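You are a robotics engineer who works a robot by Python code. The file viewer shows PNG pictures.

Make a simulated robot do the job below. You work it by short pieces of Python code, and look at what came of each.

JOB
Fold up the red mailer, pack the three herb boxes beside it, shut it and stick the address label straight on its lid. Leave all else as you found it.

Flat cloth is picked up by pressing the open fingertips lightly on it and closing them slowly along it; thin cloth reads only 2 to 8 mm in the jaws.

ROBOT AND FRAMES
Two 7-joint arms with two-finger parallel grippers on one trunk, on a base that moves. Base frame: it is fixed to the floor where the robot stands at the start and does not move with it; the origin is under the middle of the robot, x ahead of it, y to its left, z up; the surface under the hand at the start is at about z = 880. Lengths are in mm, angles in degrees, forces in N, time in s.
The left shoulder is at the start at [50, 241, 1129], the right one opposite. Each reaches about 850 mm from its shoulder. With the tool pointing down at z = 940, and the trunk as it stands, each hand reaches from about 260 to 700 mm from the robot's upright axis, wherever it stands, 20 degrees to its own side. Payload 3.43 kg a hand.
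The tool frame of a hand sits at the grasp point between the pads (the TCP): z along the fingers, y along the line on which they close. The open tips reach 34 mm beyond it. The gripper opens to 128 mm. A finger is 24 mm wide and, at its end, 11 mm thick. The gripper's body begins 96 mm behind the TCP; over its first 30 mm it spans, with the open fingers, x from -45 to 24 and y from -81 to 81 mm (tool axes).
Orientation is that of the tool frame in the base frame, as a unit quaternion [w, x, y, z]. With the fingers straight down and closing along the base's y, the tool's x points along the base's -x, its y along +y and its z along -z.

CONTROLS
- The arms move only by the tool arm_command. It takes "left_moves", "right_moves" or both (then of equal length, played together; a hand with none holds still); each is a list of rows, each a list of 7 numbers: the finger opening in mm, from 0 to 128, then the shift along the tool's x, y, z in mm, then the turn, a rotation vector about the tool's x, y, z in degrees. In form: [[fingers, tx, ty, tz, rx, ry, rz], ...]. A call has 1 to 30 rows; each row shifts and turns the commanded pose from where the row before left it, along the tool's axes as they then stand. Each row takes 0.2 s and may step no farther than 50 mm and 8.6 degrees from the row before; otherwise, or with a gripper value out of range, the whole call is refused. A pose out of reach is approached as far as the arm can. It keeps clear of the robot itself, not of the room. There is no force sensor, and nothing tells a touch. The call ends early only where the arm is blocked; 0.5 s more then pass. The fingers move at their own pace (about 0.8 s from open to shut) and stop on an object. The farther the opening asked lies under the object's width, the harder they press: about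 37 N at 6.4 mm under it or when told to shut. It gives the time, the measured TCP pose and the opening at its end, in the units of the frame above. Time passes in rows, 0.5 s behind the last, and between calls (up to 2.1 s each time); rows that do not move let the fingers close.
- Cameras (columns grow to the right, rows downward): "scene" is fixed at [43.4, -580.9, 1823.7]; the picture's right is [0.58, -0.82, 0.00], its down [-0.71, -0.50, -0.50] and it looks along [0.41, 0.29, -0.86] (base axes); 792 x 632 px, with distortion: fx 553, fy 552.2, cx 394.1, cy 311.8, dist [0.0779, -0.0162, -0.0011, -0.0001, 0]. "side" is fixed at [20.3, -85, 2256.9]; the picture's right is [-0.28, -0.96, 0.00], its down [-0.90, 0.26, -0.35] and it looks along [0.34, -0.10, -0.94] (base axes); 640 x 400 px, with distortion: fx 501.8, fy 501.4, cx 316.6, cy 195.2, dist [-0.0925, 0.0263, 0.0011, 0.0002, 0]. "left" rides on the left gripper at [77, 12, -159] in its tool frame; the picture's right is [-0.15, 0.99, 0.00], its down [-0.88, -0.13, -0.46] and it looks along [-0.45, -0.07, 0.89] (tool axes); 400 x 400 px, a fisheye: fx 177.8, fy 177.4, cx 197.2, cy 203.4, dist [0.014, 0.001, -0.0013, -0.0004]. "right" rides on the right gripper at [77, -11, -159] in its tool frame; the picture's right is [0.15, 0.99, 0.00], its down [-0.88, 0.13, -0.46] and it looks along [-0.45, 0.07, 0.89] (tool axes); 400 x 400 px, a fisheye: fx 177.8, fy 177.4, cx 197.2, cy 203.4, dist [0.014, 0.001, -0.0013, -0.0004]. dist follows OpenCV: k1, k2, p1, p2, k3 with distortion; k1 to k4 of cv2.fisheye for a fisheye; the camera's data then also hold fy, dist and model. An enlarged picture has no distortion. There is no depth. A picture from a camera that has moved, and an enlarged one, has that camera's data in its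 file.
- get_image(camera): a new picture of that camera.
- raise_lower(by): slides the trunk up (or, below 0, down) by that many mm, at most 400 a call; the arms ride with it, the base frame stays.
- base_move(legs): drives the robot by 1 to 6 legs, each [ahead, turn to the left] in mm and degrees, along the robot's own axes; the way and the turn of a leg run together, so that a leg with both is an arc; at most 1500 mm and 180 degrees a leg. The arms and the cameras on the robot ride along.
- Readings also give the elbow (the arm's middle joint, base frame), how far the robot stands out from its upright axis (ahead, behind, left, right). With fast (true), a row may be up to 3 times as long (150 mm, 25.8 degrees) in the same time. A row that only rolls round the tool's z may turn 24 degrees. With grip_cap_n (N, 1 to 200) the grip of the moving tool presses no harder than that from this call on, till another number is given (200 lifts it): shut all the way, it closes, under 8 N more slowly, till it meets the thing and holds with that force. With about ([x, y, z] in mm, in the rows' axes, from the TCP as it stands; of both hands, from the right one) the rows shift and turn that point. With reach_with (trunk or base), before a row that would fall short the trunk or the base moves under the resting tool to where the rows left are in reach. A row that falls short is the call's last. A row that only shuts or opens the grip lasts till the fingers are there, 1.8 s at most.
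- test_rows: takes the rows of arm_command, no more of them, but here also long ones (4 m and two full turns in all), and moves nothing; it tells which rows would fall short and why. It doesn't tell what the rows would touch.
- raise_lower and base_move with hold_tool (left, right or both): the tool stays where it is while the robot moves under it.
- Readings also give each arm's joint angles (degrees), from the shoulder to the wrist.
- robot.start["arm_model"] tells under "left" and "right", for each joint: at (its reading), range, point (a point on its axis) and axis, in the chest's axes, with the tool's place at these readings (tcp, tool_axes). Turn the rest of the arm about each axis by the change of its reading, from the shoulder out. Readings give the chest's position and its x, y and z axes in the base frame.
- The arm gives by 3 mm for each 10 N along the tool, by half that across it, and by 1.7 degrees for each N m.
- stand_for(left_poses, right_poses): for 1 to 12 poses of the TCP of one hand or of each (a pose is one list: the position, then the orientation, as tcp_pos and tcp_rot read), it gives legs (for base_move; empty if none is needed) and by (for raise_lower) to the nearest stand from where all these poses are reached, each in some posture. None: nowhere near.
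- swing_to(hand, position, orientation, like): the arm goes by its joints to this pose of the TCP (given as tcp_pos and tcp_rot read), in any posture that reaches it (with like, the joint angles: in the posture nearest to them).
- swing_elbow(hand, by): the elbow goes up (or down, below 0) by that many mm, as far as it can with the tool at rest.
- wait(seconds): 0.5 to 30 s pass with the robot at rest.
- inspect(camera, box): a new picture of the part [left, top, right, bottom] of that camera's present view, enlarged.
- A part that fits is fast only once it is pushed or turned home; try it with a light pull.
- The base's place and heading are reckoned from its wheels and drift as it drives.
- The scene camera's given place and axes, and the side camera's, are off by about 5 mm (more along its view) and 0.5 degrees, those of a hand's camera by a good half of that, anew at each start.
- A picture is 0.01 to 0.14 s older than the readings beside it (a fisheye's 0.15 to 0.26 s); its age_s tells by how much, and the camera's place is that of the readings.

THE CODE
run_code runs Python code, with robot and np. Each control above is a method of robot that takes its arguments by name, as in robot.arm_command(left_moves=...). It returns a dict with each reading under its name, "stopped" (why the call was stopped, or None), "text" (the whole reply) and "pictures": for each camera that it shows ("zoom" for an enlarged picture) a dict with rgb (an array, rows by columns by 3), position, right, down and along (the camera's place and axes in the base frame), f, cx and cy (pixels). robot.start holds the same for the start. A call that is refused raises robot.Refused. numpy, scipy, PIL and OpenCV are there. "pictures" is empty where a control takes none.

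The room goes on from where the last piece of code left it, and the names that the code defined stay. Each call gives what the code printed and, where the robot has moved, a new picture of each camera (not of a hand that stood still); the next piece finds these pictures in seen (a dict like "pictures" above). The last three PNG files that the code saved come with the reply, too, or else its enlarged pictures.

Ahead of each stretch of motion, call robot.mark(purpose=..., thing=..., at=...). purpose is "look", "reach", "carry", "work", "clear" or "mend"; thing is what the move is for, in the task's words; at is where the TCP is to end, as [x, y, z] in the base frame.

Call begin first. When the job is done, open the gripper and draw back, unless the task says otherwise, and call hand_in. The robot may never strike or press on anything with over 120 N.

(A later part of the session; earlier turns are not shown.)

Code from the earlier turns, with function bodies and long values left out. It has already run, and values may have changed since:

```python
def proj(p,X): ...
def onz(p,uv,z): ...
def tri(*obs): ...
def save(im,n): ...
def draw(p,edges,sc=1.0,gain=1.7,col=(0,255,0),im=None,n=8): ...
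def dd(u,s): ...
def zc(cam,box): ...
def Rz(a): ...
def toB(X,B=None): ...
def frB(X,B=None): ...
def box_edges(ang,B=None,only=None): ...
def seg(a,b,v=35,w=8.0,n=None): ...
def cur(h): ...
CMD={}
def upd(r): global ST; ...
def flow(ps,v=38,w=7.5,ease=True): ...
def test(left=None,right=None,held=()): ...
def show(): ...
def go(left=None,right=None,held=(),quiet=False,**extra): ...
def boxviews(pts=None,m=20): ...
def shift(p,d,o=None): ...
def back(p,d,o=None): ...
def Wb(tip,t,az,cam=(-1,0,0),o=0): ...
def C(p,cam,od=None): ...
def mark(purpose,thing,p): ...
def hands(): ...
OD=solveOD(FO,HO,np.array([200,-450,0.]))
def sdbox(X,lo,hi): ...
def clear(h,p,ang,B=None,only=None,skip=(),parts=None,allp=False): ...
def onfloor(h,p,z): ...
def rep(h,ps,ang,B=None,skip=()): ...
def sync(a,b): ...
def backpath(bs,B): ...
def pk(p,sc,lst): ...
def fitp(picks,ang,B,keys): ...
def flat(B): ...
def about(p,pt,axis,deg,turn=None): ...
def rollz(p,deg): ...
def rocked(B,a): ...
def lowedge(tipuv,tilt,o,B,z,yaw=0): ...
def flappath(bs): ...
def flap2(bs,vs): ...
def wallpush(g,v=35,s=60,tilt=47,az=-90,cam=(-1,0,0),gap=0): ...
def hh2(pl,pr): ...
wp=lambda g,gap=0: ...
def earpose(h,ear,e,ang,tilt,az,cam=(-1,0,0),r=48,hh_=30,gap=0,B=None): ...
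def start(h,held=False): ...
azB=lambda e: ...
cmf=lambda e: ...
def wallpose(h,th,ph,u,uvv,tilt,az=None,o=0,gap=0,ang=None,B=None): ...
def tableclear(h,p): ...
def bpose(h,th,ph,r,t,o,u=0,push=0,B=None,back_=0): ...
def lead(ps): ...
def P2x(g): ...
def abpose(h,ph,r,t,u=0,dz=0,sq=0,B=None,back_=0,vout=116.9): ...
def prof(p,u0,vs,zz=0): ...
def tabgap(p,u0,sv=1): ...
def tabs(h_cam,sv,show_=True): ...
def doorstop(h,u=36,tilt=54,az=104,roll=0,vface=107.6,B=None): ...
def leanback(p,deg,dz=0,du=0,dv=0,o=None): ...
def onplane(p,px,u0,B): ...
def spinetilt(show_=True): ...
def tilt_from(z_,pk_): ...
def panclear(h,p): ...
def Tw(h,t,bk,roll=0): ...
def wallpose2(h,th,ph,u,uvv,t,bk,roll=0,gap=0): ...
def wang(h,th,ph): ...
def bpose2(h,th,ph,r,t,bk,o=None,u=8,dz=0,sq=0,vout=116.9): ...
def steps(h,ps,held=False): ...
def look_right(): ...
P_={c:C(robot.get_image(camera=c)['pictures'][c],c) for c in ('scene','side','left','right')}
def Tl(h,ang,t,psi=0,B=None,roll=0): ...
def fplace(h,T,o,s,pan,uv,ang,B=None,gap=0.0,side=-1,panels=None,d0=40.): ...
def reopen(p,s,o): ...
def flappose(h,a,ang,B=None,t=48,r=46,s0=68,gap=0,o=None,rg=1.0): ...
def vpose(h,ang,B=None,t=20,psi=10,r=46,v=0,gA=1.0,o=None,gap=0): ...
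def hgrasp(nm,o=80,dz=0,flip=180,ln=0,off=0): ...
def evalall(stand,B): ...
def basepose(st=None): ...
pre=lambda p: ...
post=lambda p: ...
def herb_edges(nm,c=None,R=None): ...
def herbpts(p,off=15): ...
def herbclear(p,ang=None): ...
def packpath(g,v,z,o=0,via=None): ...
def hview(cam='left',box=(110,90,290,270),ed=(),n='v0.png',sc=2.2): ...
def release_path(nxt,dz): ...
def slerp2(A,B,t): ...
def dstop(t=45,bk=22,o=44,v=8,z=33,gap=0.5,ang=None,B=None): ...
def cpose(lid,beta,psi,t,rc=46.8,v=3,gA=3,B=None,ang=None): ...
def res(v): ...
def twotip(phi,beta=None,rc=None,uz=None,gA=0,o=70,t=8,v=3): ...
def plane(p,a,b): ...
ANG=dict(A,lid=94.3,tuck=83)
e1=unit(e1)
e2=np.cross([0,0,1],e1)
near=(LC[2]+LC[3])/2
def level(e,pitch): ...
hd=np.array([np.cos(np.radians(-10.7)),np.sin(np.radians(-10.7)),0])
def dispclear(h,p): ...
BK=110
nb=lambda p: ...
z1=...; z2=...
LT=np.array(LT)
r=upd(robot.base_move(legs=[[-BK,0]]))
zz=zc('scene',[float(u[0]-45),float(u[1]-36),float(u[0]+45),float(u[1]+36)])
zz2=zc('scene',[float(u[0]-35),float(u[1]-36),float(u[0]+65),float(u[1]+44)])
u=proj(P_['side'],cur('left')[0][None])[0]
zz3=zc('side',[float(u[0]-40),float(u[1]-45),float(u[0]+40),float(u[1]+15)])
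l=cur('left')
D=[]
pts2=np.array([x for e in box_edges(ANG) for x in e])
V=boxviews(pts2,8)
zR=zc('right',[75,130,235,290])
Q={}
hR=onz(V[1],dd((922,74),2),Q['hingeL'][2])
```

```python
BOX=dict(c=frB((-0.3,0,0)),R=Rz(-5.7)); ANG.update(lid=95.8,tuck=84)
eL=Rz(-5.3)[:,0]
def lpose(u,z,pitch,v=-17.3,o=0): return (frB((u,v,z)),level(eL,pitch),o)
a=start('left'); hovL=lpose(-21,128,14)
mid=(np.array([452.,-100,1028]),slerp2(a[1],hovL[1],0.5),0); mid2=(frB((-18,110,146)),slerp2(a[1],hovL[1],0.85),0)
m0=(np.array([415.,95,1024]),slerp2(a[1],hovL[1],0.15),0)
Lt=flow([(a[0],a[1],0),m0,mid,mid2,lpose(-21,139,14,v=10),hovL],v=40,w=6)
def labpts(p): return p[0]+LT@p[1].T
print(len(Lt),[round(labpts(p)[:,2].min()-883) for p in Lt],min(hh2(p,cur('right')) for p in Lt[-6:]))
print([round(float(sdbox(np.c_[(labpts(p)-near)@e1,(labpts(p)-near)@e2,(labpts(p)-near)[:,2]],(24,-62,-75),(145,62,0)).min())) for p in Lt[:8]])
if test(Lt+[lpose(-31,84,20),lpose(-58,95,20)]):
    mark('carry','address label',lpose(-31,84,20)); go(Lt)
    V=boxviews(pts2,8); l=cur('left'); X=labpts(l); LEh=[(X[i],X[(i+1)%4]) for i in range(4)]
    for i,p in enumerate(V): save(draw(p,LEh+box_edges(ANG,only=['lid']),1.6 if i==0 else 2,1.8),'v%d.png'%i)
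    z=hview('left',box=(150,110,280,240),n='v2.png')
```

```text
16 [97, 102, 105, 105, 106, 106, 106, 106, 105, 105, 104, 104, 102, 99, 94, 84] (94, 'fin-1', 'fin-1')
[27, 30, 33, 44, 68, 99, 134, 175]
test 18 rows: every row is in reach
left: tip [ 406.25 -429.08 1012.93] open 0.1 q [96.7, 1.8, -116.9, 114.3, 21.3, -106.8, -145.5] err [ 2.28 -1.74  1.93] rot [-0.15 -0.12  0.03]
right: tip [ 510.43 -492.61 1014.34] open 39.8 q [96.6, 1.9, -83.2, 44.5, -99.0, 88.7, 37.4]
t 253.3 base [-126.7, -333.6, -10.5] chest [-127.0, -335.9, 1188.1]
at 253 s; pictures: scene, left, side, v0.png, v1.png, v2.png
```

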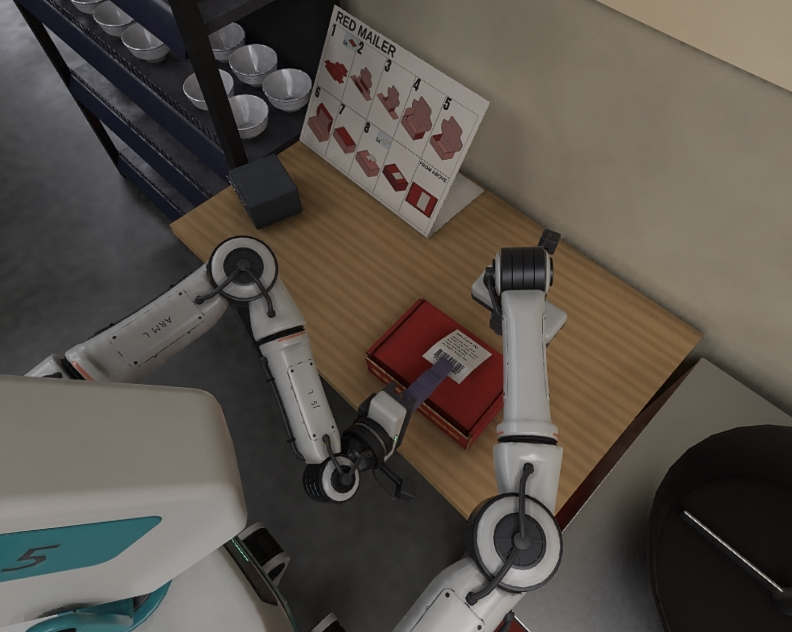

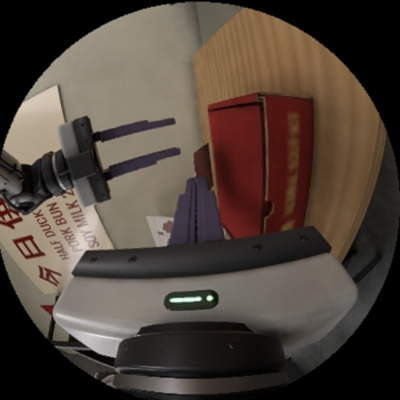

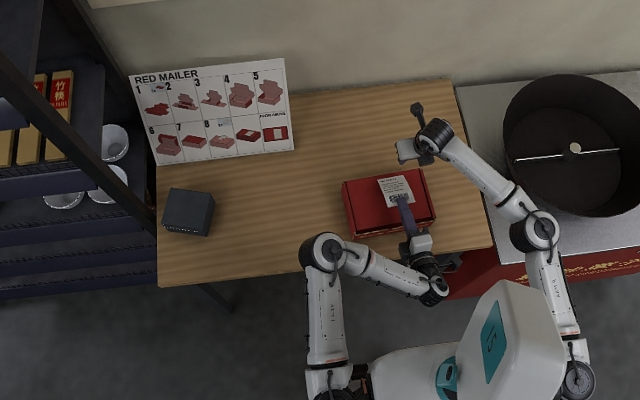

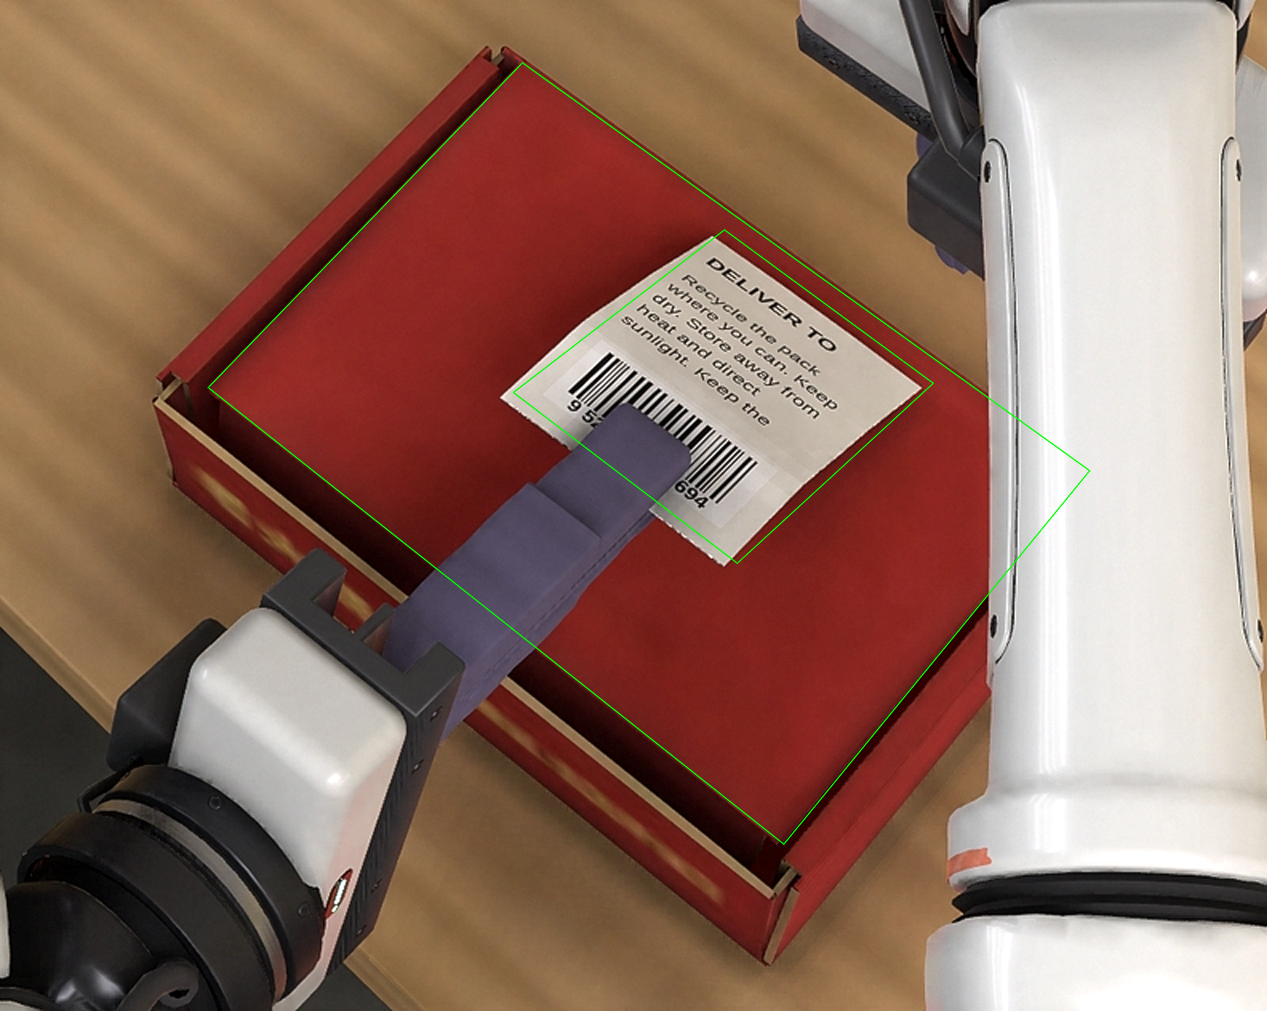

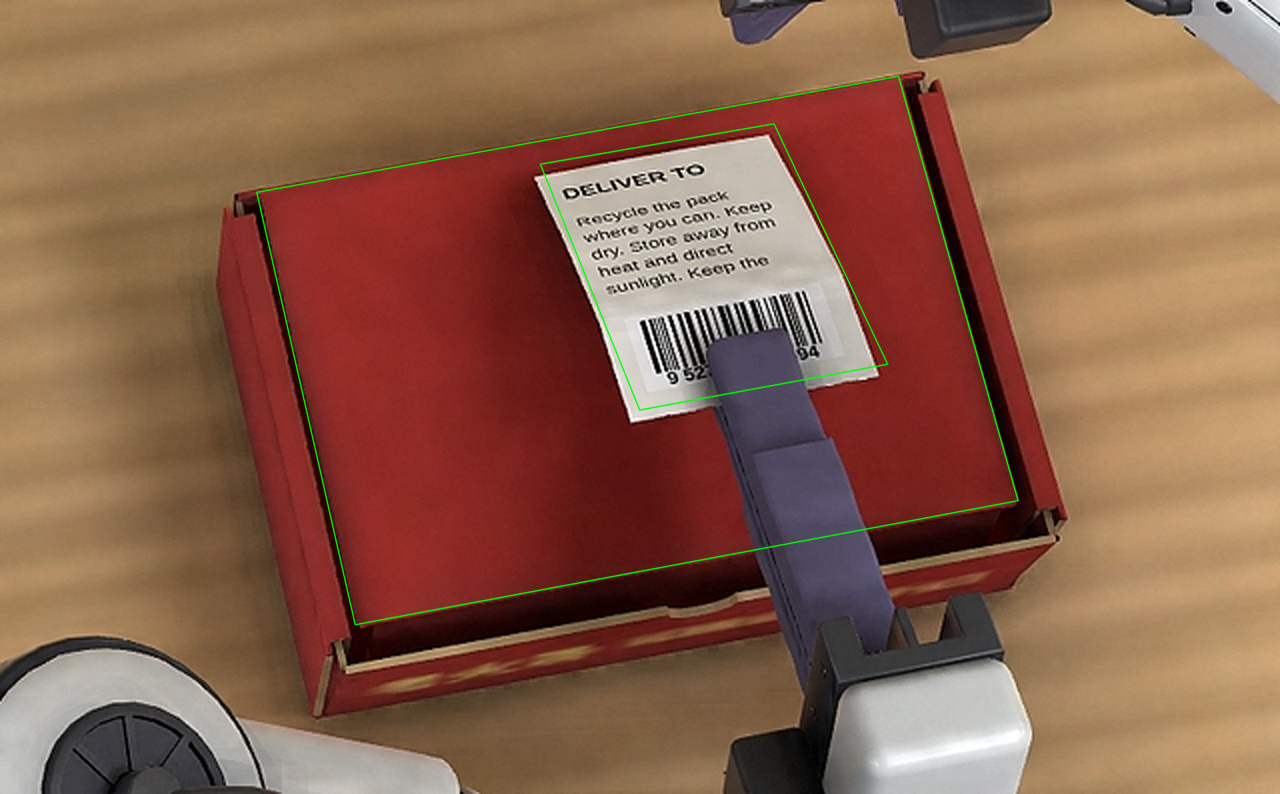

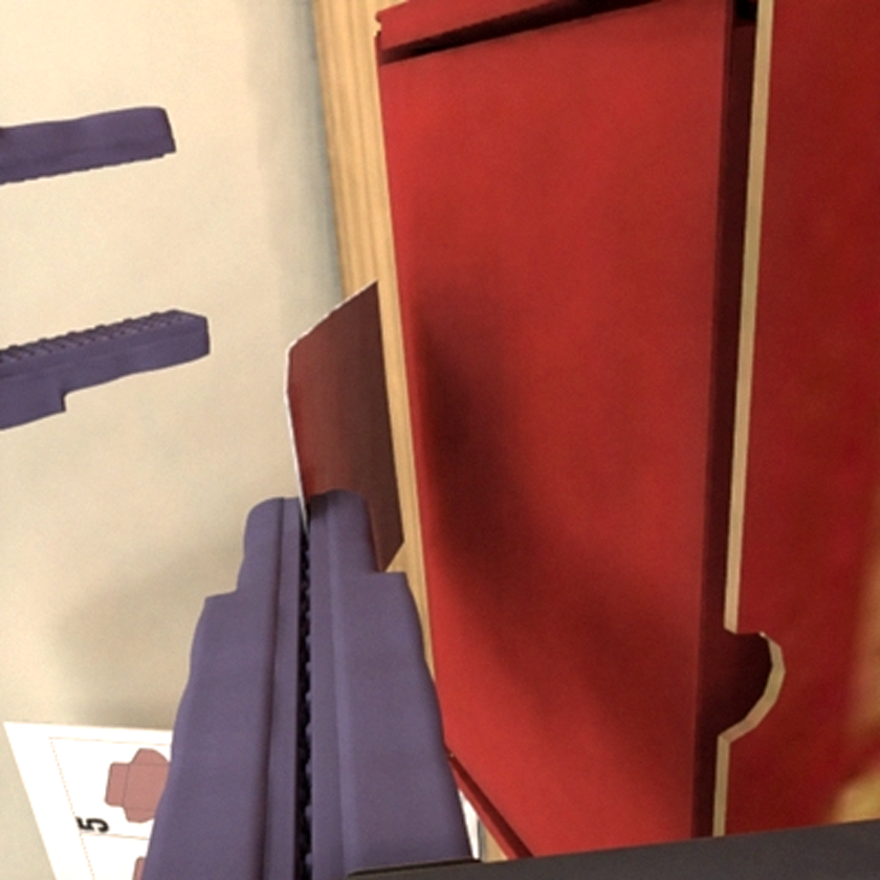

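```python
XL=[]
for a_,b_ in (((712,236),(535,177)),((923,388),(768,135)),((725,566),(878,376)),((500,397),(631,422))):
    X,r_=tri((V[0],dd(a_,1.6)),(V[1],dd(b_,2))); XL.append(toB(X)); print(XL[-1].round(1),r_)
XL=np.array(XL); f=(XL[0]+XL[1])/2; n_=(XL[2]+XL[3])/2
print('far',f,'near',n_,'yaw long',np.degrees(np.arctan2(f[1]-n_[1],f[0]-n_[0])),'yaw far edge',-np.degrees(np.arctan2(XL[0,0]-XL[1,0],XL[0,1]-XL[1,1])),'near edge',-np.degrees(np.arctan2(XL[3,0]-XL[2,0],XL[3,1]-XL[2,1])))
off=(XL-toB(labpts(cur('left')))).mean(0); print('offset of real from reading',off, toB(cur('left')[0]))
```

```text
[62.7 20.  83.8] [0.2, 0.2]
[ 63.3 -56.1  82.7] [0.4, 0.4]
[-37.9 -55.8 131.6] [0.4, 0.4]
[-38.5  20.3 132.2] [0.1, 0.1]
far [ 62.98 -18.02  83.26] near [-38.18 -17.78 131.88] yaw long -0.13525864861104828 yaw far edge 0.42120335072079085 near edge 0.46235565171273485
offset of real from reading [-2.21  2.24 -3.22] [-18.56 -18.8  129.93]
at 253 s; pictures: none, as the robot has not moved
```

```python
c0=start('left',True); cr=cur('left'); real0=toB(cr[0])+off; print(real0)
def lreal(u,z,pitch,o=0,dv=0):
    "commanded pose that puts the real tip at (u,z); sideways as now"
    return (frB(np.array([u,real0[1]+dv,z])-off-0.5*(toB(cr[0])-toB(c0[0]))),level(Rz(-5.45)[:,0],pitch),o)
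L=[lreal(-20.8,121,14),lreal(-20.8,114.5,14),lreal(-24.5,107,15),lreal(-27.3,100,16.2),lreal(-29.5,93,17.5),lreal(-30.6,87,19),lreal(-31,82,20)]
def lidz(u): return np.interp(u,[-66,79],[68.3,72.5])
def dab(uc,dz,v=-18):
    p=Wb((uc+11.6,v,80),14,180,(1,0,0),40); return onfloor('right',p,883+lidz(uc)+0.4+dz)
r0=start('right'); Rr=flow([(r0[0],r0[1],40),dab(62,42),dab(46,16)],v=18); Rr=[(p[0],p[1],40) for p in Rr]
L2,R2=sync(L,Rr); R2=[(p[0],p[1],40) for p in R2]; print(len(L2),min(hh2(p,q) for p,q in zip(L2,R2)),[np.round(toB(p[0])).tolist() for p in R2])
if test(L2+[L2[-1]]*3,R2+[dab(46,-4),dab(6,-4),dab(-32,-4)],held=['left']):
    mark('carry','address label',L2[-1]); go(L2,R2,held=['left'])
    V=boxviews(pts2,8)
    TG=frB([[63,20,72.4],[63,-56,72.4],[-51,-56,69],[-51,20,69]]); TGE=[(TG[i],TG[(i+1)%4]) for i in range(4)]
    for i,p in enumerate(V): save(draw(p,TGE+hands(),1.6 if i==0 else 2,1.8),'v%d.png'%i)
    z=hview('left',box=(150,110,280,240),n='v2.png')
```

```text
[-20.77 -16.56 126.7 ]
7 (69, 'fin-1', 'fin+1') [[89.0, -57.0, 131.0], [86.0, -42.0, 128.0], [81.0, -28.0, 125.0], [76.0, -20.0, 120.0], [70.0, -18.0, 111.0], [64.0, -18.0, 101.0], [58.0, -18.0, 91.0]]
test 10 rows: every row is in reach
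left: tip [ 395.61 -425.43  966.22] open 0.1 q [93.0, 1.9, -117.7, 113.4, 22.8, -104.3, -144.5] err [ 0.68  1.77 -1.04] rot [-0.17 -0.33 -0.08]
right: tip [ 482.53 -437.36  974.24] open 39.8 q [93.1, 0.7, -85.2, 54.9, -100.9, 86.7, 49.0] err [ 0.41 -1.51  0.39] rot [-0.26 -0.07  0.15]
t 255.7 base [-126.7, -333.6, -10.5] chest [-127.0, -335.9, 1188.1]
at 256 s; pictures: scene, right, left, side, v0.png, v1.png, v2.png
```

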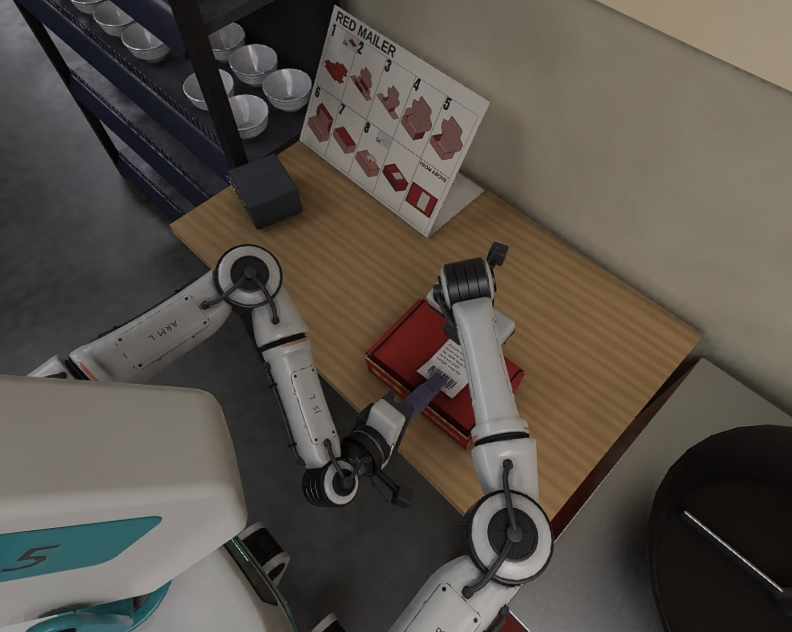

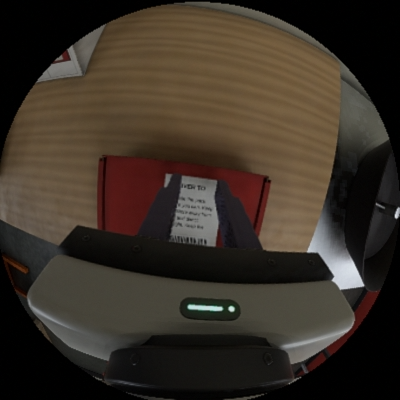

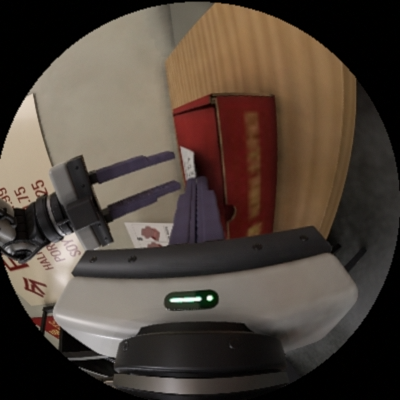

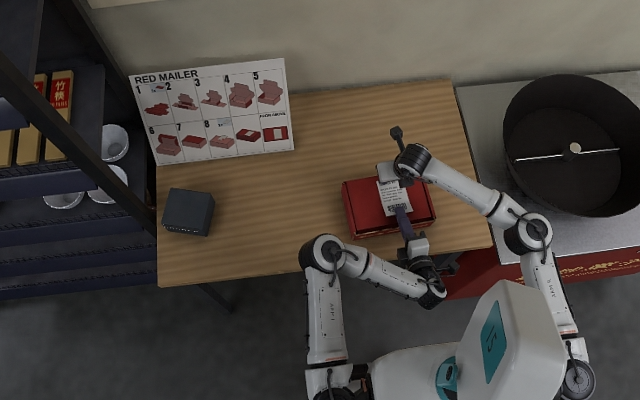

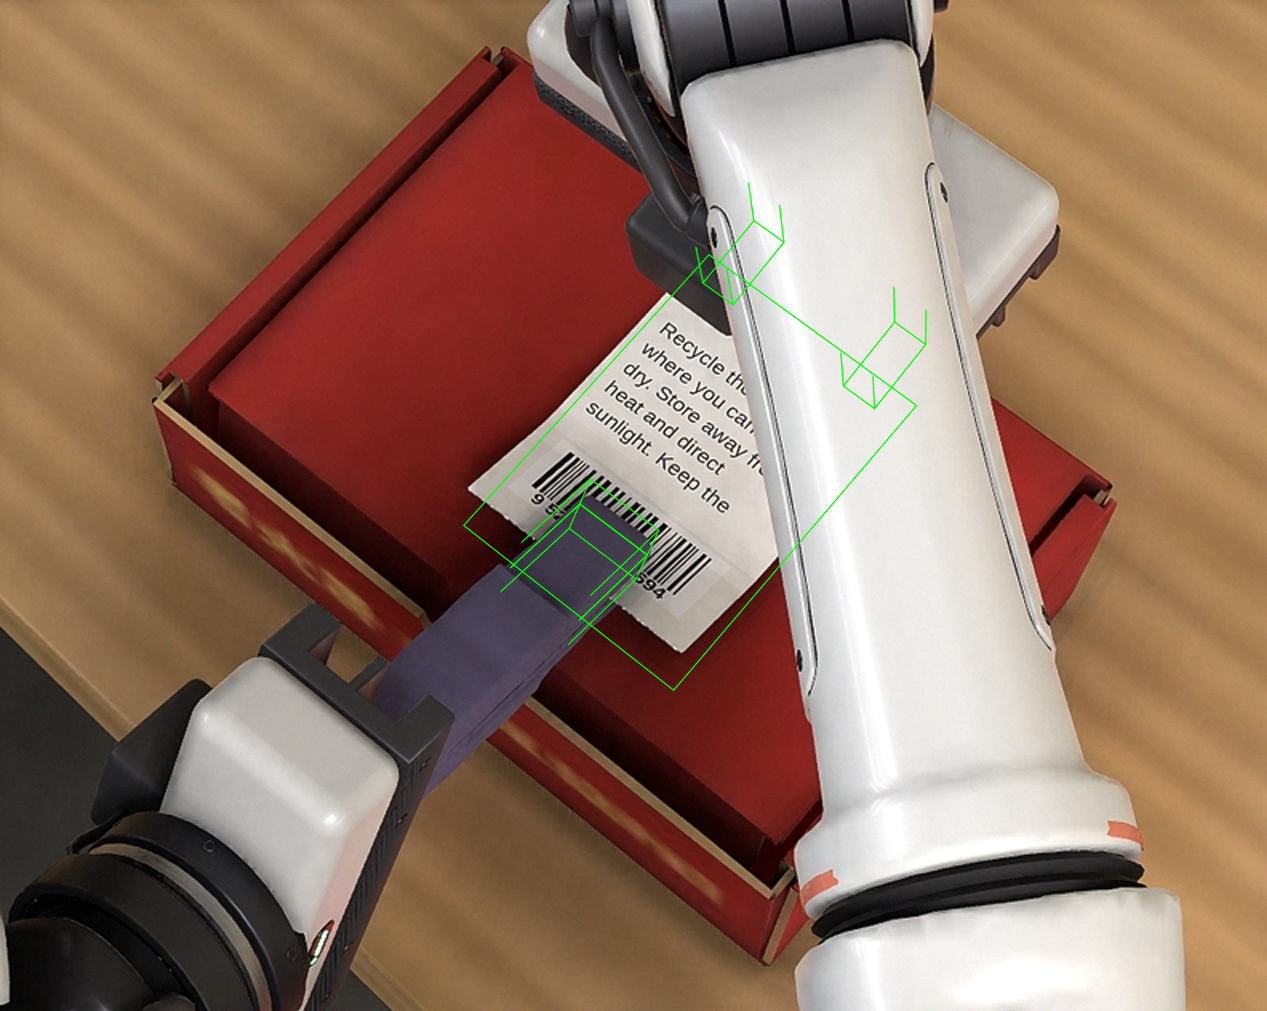

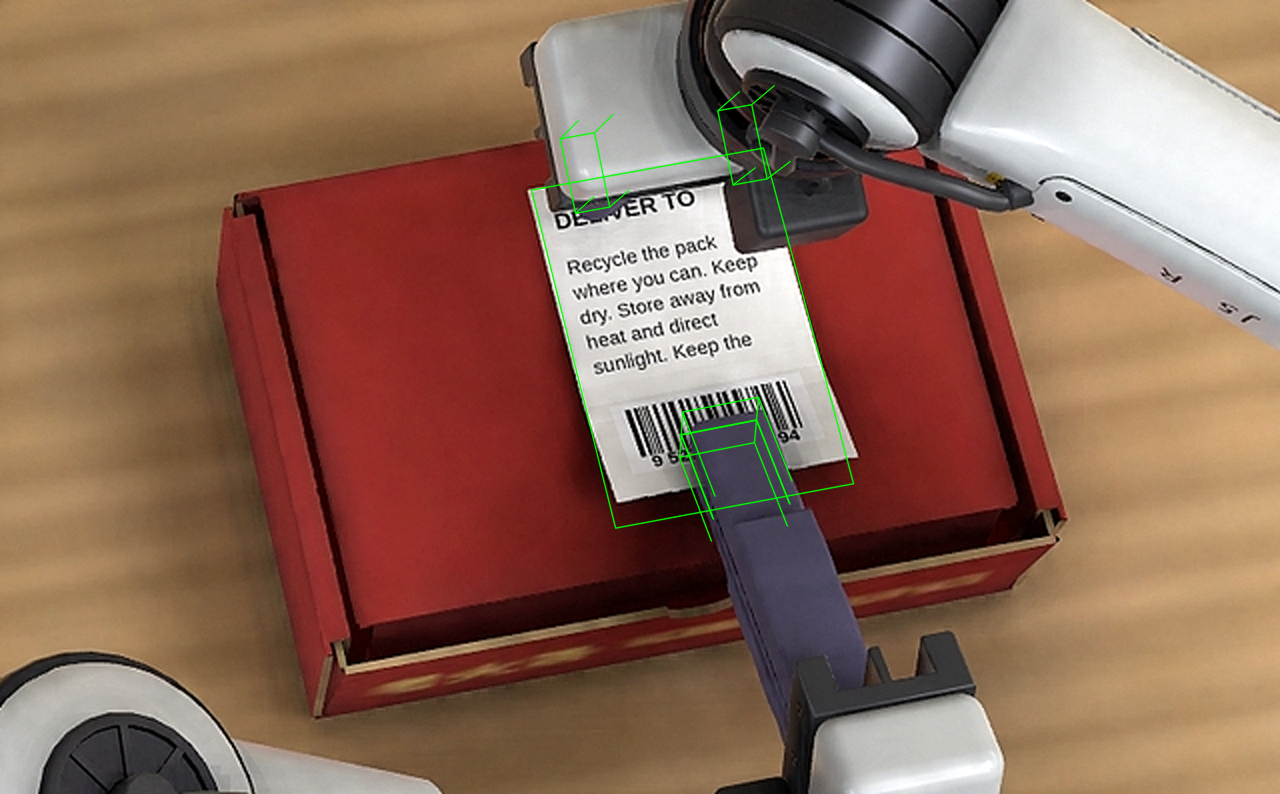

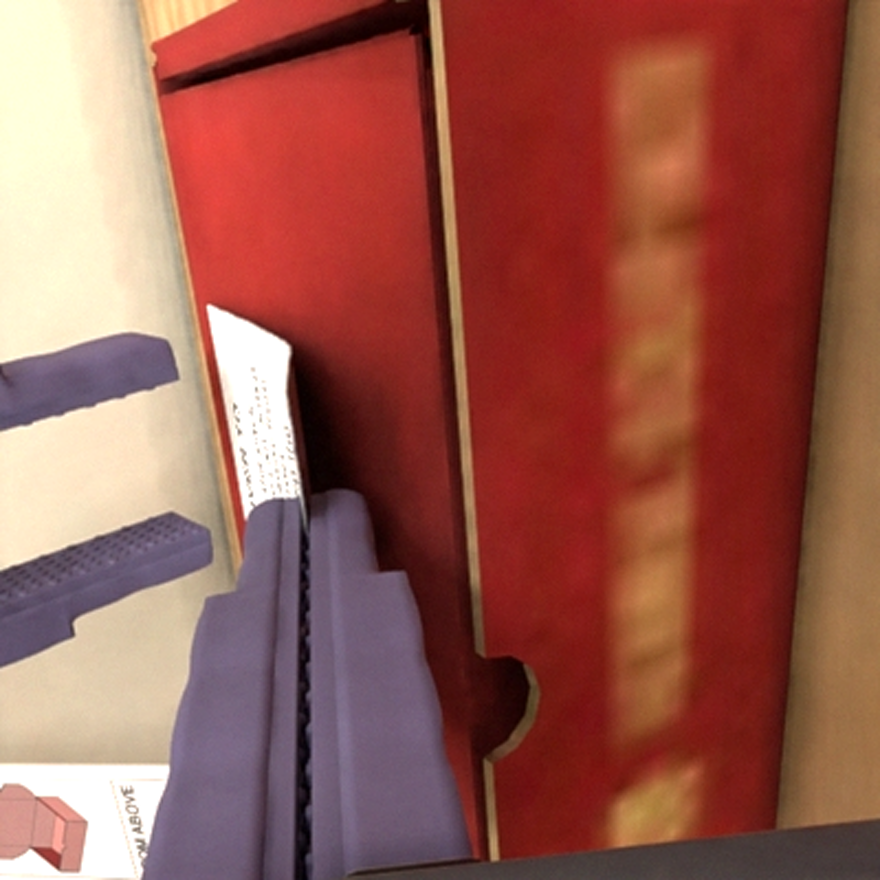

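```python
pr=dab(46,-4.5)
mark('work','address label',pr); go(None,seg(start('right'),pr,n=3)+[pr])
a=start('left'); o=(a[0]+[0,0,4.5],a[1],9)
L=[o]+flow([o,back(o,14),shift(back(o,32),(0,0,3))],v=12)
print([ '%.1f %s %s'%clear('left',p,ANG) for p in L])
if test(L):
    mark('clear','address label',L[-1]); go(L)
    V=boxviews(pts2,8)
    save(draw(V[1],TGE+hands(),2,1.8),'v0.png')
    z=hview('left',box=(150,110,280,240),n='v1.png'); z=hview('right',box=(140,150,260,260),n='v2.png')
```

```text
left: tip [ 395.53 -425.6   966.78] open 0.1 q [93.0, 1.9, -117.7, 113.3, 22.7, -104.2, -144.5] err [ 0.59  1.6  -0.48] rot [-0.06 -0.22 -0.05]
right: tip [ 481.3  -436.49  959.06] open 39.4 q [91.5, 1.0, -86.0, 55.7, -101.7, 85.2, 49.8] err [-0.82 -0.64  5.71] rot [-0.14  0.04  0.16]
t 256.6 base [-126.7, -333.6, -10.5] chest [-126.9, -334.9, 1188.7]
['4.8 lid fin+1', '8.2 lid fin+1', '14.1 lid fin+1', '19.5 lid fin+1']
test 4 rows: every row is in reach
left: tip [ 367.92 -424.02  986.98] open 8.4 q [98.4, -1.2, -117.7, 118.3, 29.6, -107.6, -139.6] err [ 2.69 -0.27  1.46] rot [-0.03  0.   -0.12]
right: tip [ 481.3  -436.49  959.06] open 39.7 q [91.7, 1.0, -85.9, 55.7, -101.6, 85.4, 49.7] err [-0.82 -0.64  5.71] rot [-0.14  0.04  0.16]
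t 257.8 base [-126.7, -333.6, -10.5] chest [-127.3, -334.6, 1187.1]
at 258 s; pictures: scene, right, left, side, v0.png, v1.png, v2.png
```

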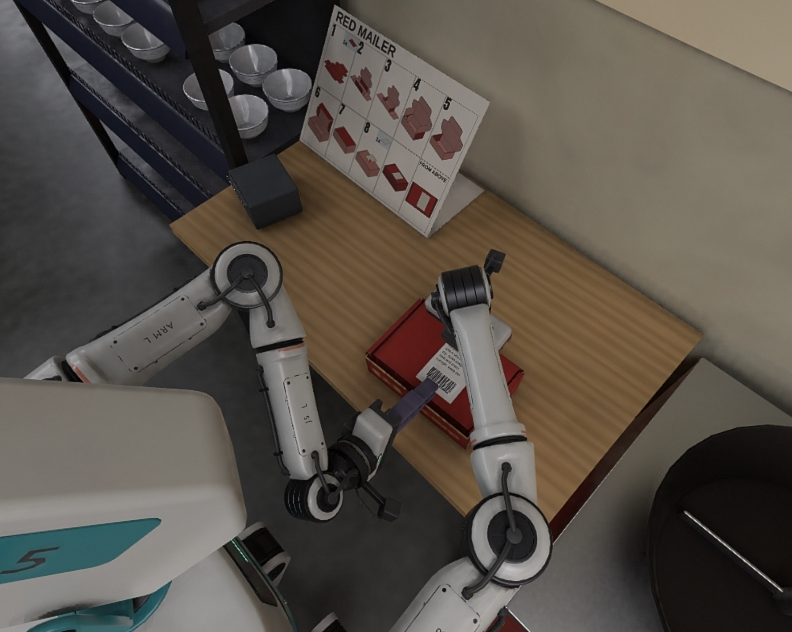

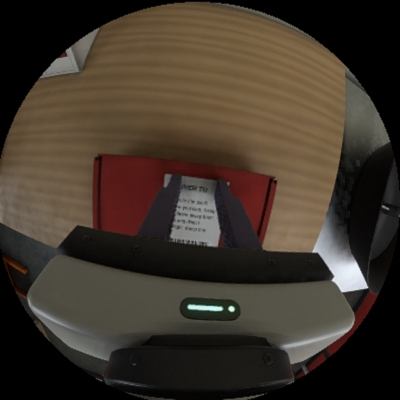

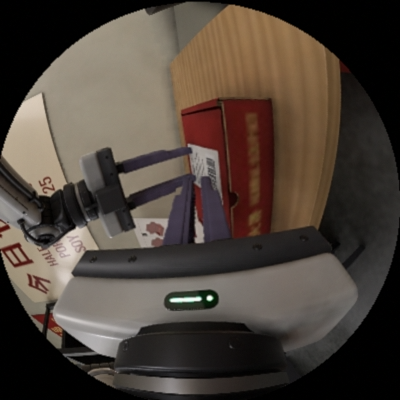

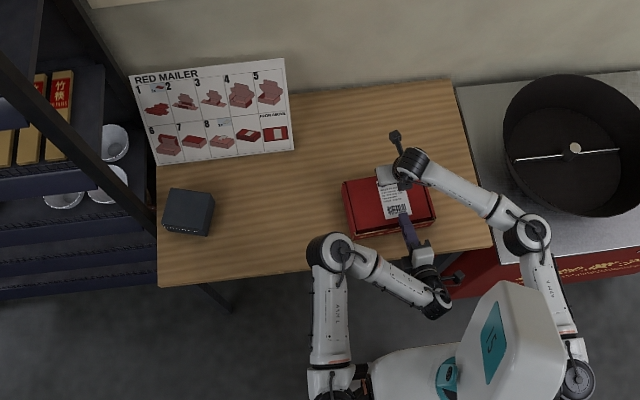

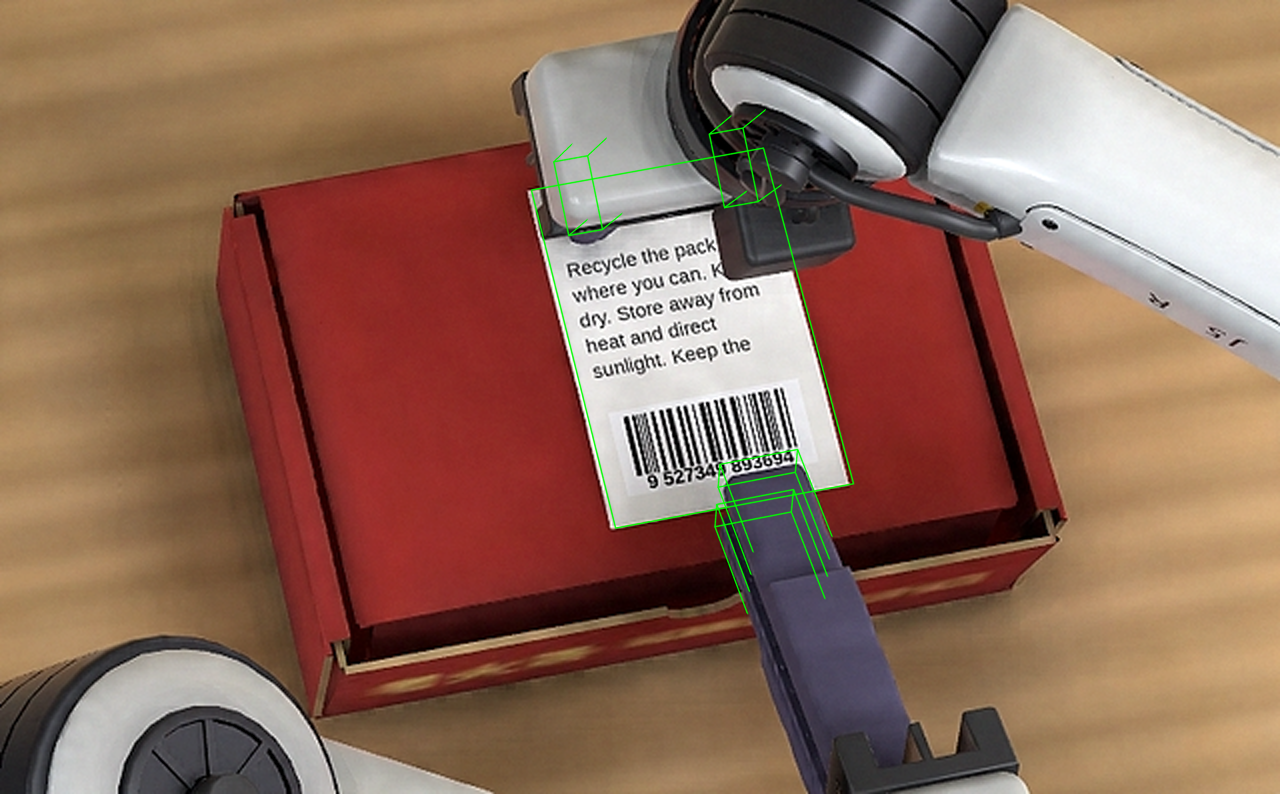

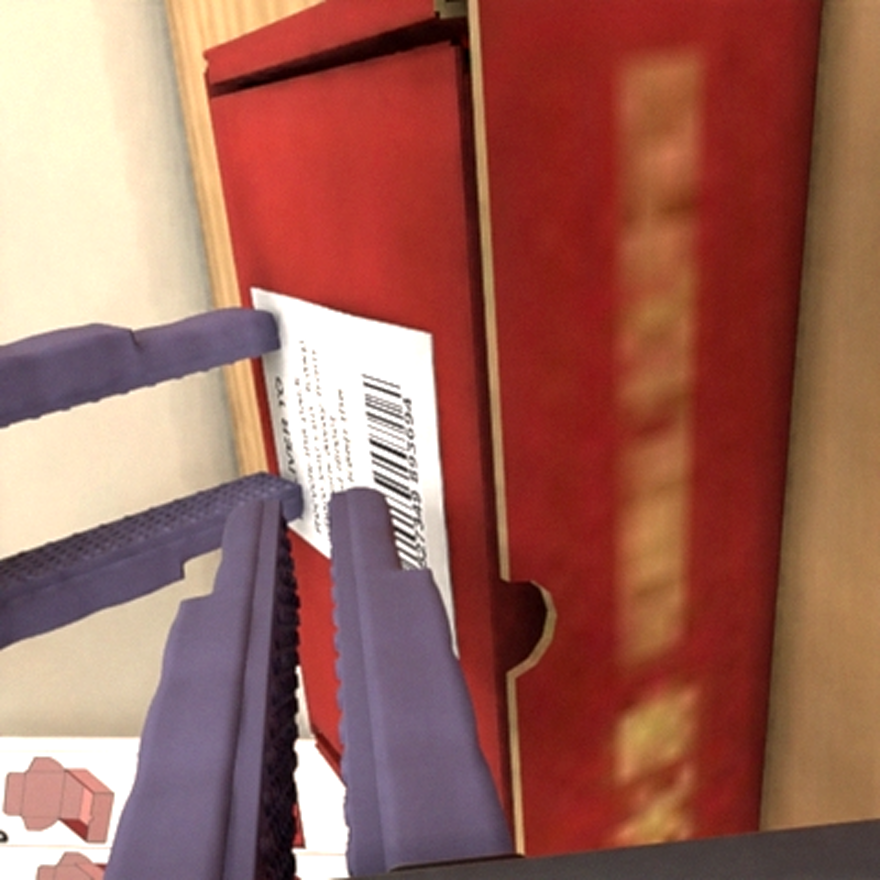

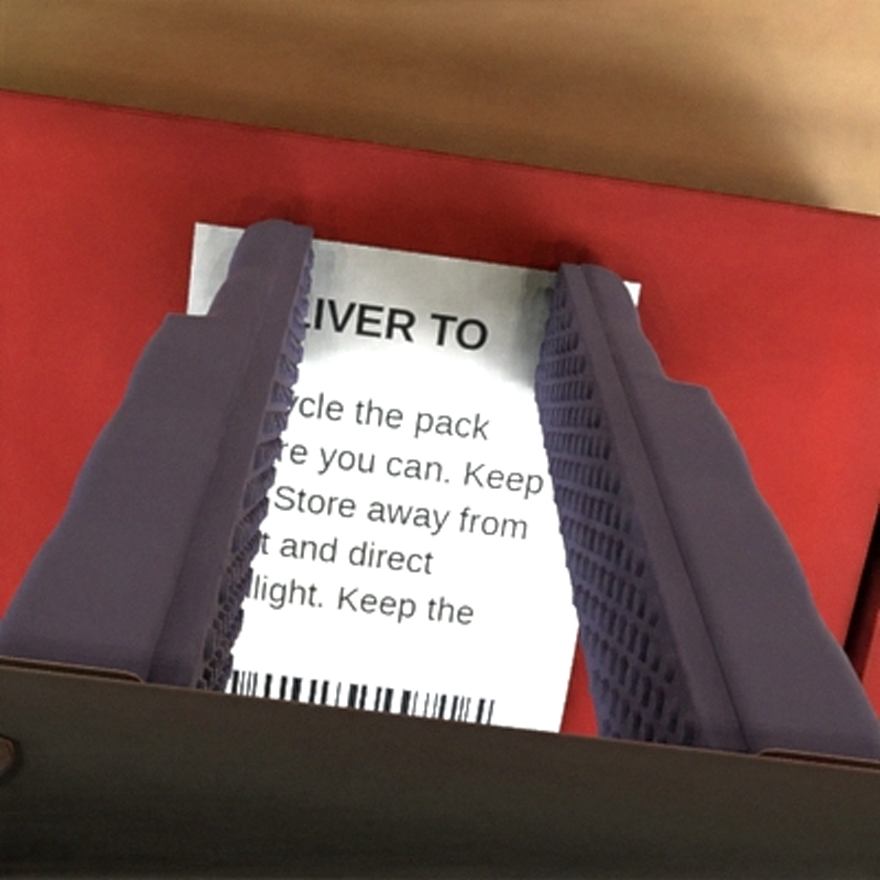

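```python
a=start('left'); endL=(frB((-62,215,150)),level(Rz(-12)[:,0],32),60)
L=flow([a,(frB((-66,20,122)),slerp2(a[1],endL[1],0.15),18),endL],v=38)
p1=dab(8,-3.8); p2=dab(-30,-3.4)
R1=[dab(46,3),dab(38,9),dab(20,10),dab(9,6),dab(8,0.5),p1,p1]
R2=[dab(8,3),dab(0,9),dab(-18,10),dab(-29,6),dab(-30,0.5),p2,p2]
print(len(L),min(hh2(p,q) for p,q in zip(L+[L[-1]]*9,R1+R2)),[ '%.0f'%clear('left',p,ANG)[0] for p in L])
if test(L,R1+R2,held=['right']):
    mark('work','address label',p1); go(L,R1,held=['right'])
    mark('work','address label',p2); go(None,R2,held=['right'])
    V=boxviews(pts2,8)
    save(draw(V[1],TGE,2,1.8),'v0.png'); z=hview('right',box=(130,110,270,260),n='v1.png')
```

```text
7 (61, 'fin-1', 'body') ['28', '34', '39', '42', '52', '76', '99']
test 14 rows: left hand would fall short: row 4, 5, 6, 7 (row 4: joint 4 at its end (1 is at the shoulder); short by 6.0 mm and 0.0 degrees; the last pose is in reach with the trunk moved by -150.0 mm; with reach_with the robot looks for a place from which the rows are in reach)
at 258 s; pictures: scene, side
```

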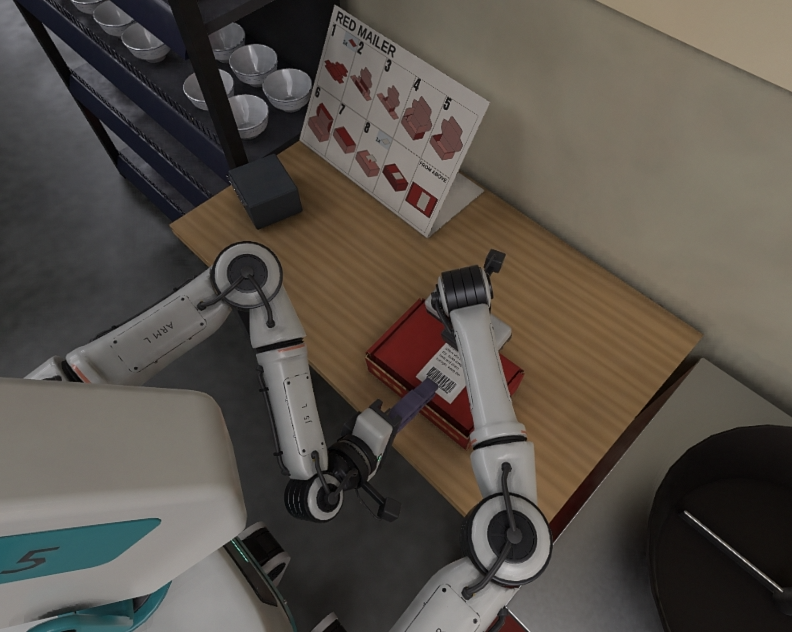

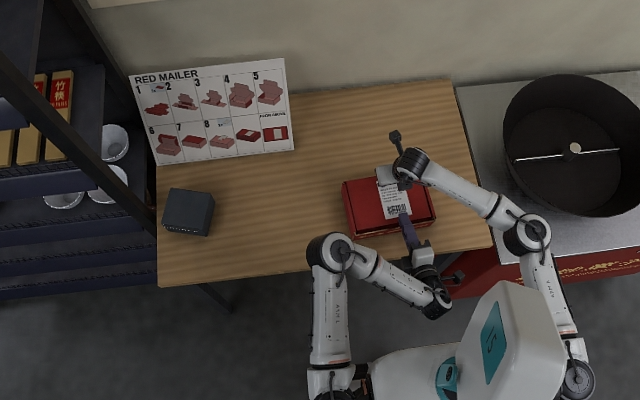

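```python
endL=(frB((5,230,165)),level(Rz(-8)[:,0],48),60)
L=flow([a,(frB((-58,35,125)),slerp2(a[1],endL[1],0.2),20),(frB((-30,130,148)),slerp2(a[1],endL[1],0.6),40),endL],v=40)
m=min(hh2(p,q) for p,q in zip(L+[L[-1]]*9,R1+R2)); print(len(L),m,[ '%.0f'%clear('left',p,ANG)[0] for p in L])
if test(L,R1+R2,held=['right']) and m[0]>25:
    mark('work','address label',p1); go(L,R1,held=['right'])
    mark('work','address label',p2); go(None,R2,held=['right'])
    V=boxviews(pts2,8)
    save(draw(V[1],TGE,2,1.8),'v0.png'); z=hview('right',box=(130,110,270,260),n='v1.png')
```

```text
7 (49, 'fin-1', 'body') ['29', '38', '43', '49', '69', '98', '121']
test 14 rows: left hand would fall short: row 7 (row 7: joint 3, 7 at its end (1 is at the shoulder); short by 28.0 mm and 3.0 degrees; another posture of the arm reaches the last pose; with reach_with the robot looks for a place from which the rows are in reach)
at 258 s; pictures: scene, side
```

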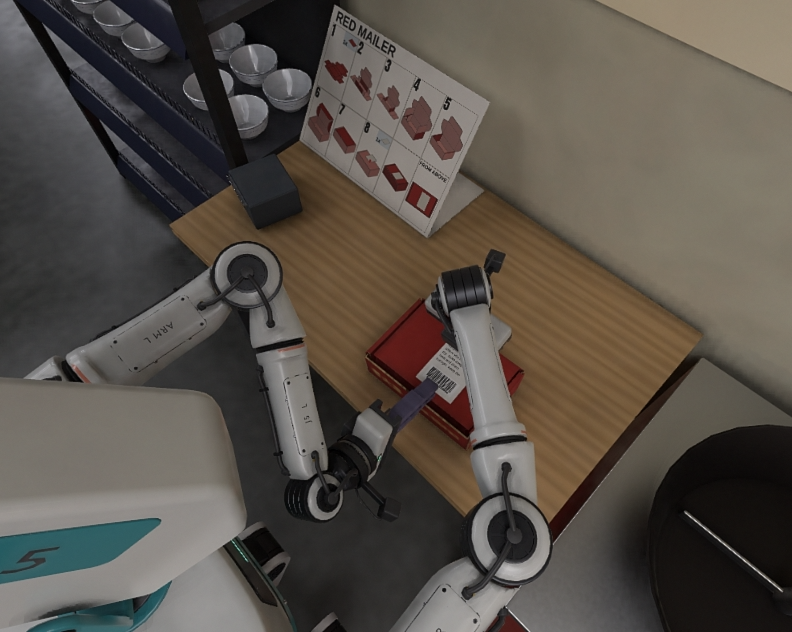

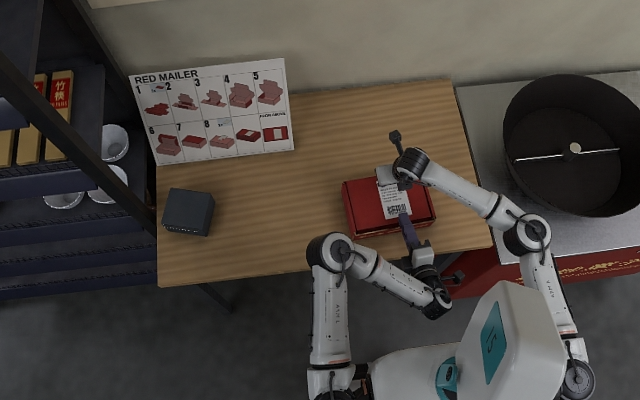

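```python
ok=False
for (u_,v_,z_,pt,az) in ((0,220,165,20,-10),(15,220,165,14,-12),(-10,180,165,20,-8),(-25,150,165,20,-6)):
    endL=(frB((u_,v_,z_)),level(Rz(az)[:,0],pt),60)
    L=flow([a,(frB((-58,35,125)),slerp2(a[1],endL[1],0.2),20),(frB((-30,115,148)),slerp2(a[1],endL[1],0.6),40),endL],v=40)
    m=min(hh2(p,q) for p,q in zip(L+[L[-1]]*9,R1+R2)); print(len(L),m)
    if test(L,R1+R2,held=['right']) and m[0]>25: ok=True; break
if ok:
    mark('work','address label',p1); go(L,R1,held=['right'])
    mark('work','address label',p2); go(None,R2,held=['right'])
    V=boxviews(pts2,8)
    save(draw(V[1],TGE,2,1.8),'v0.png'); z=hview('right',box=(130,110,270,260),n='v1.png')
```

```text
7 (48, 'fin-1', 'body')
test 14 rows: every row is in reach
left: tip [ 447.15 -192.89 1046.8 ] open 60.5 q [121.5, 60.0, -137.4, 142.3, 8.1, -71.6, -160.7] err [-1.28  0.42 -1.2 ] rot [ 0.16 -0.09  0.18]
right: tip [ 443.91 -431.63  957.  ] open 39.8 q [91.4, 6.7, -86.1, 70.5, -102.2, 86.7, 58.4] err [-0.39  0.45  4.06] rot [ 0.05  0.38 -0.27]
t 259.8 base [-126.7, -333.6, -10.5] chest [-127.0, -334.8, 1187.5]
left: tip [ 445.84 -192.66 1047.41] open 60.5 q [121.5, 60.1, -137.5, 142.4, 8.1, -71.5, -160.6] err [-2.59  0.64 -0.59] rot [0.17 0.05 0.08]
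right: tip [ 406.98 -429.37  954.82] open 39.7 q [91.2, 10.9, -86.2, 82.3, -102.6, 88.1, 65.8] err [ 0.49 -1.06  2.58] rot [ 0.05  0.49 -0.27]
t 261.3 base [-126.7, -333.6, -10.5] chest [-127.0, -334.6, 1187.6]
at 261 s; pictures: scene, right, left, side, v0.png, v1.png
```

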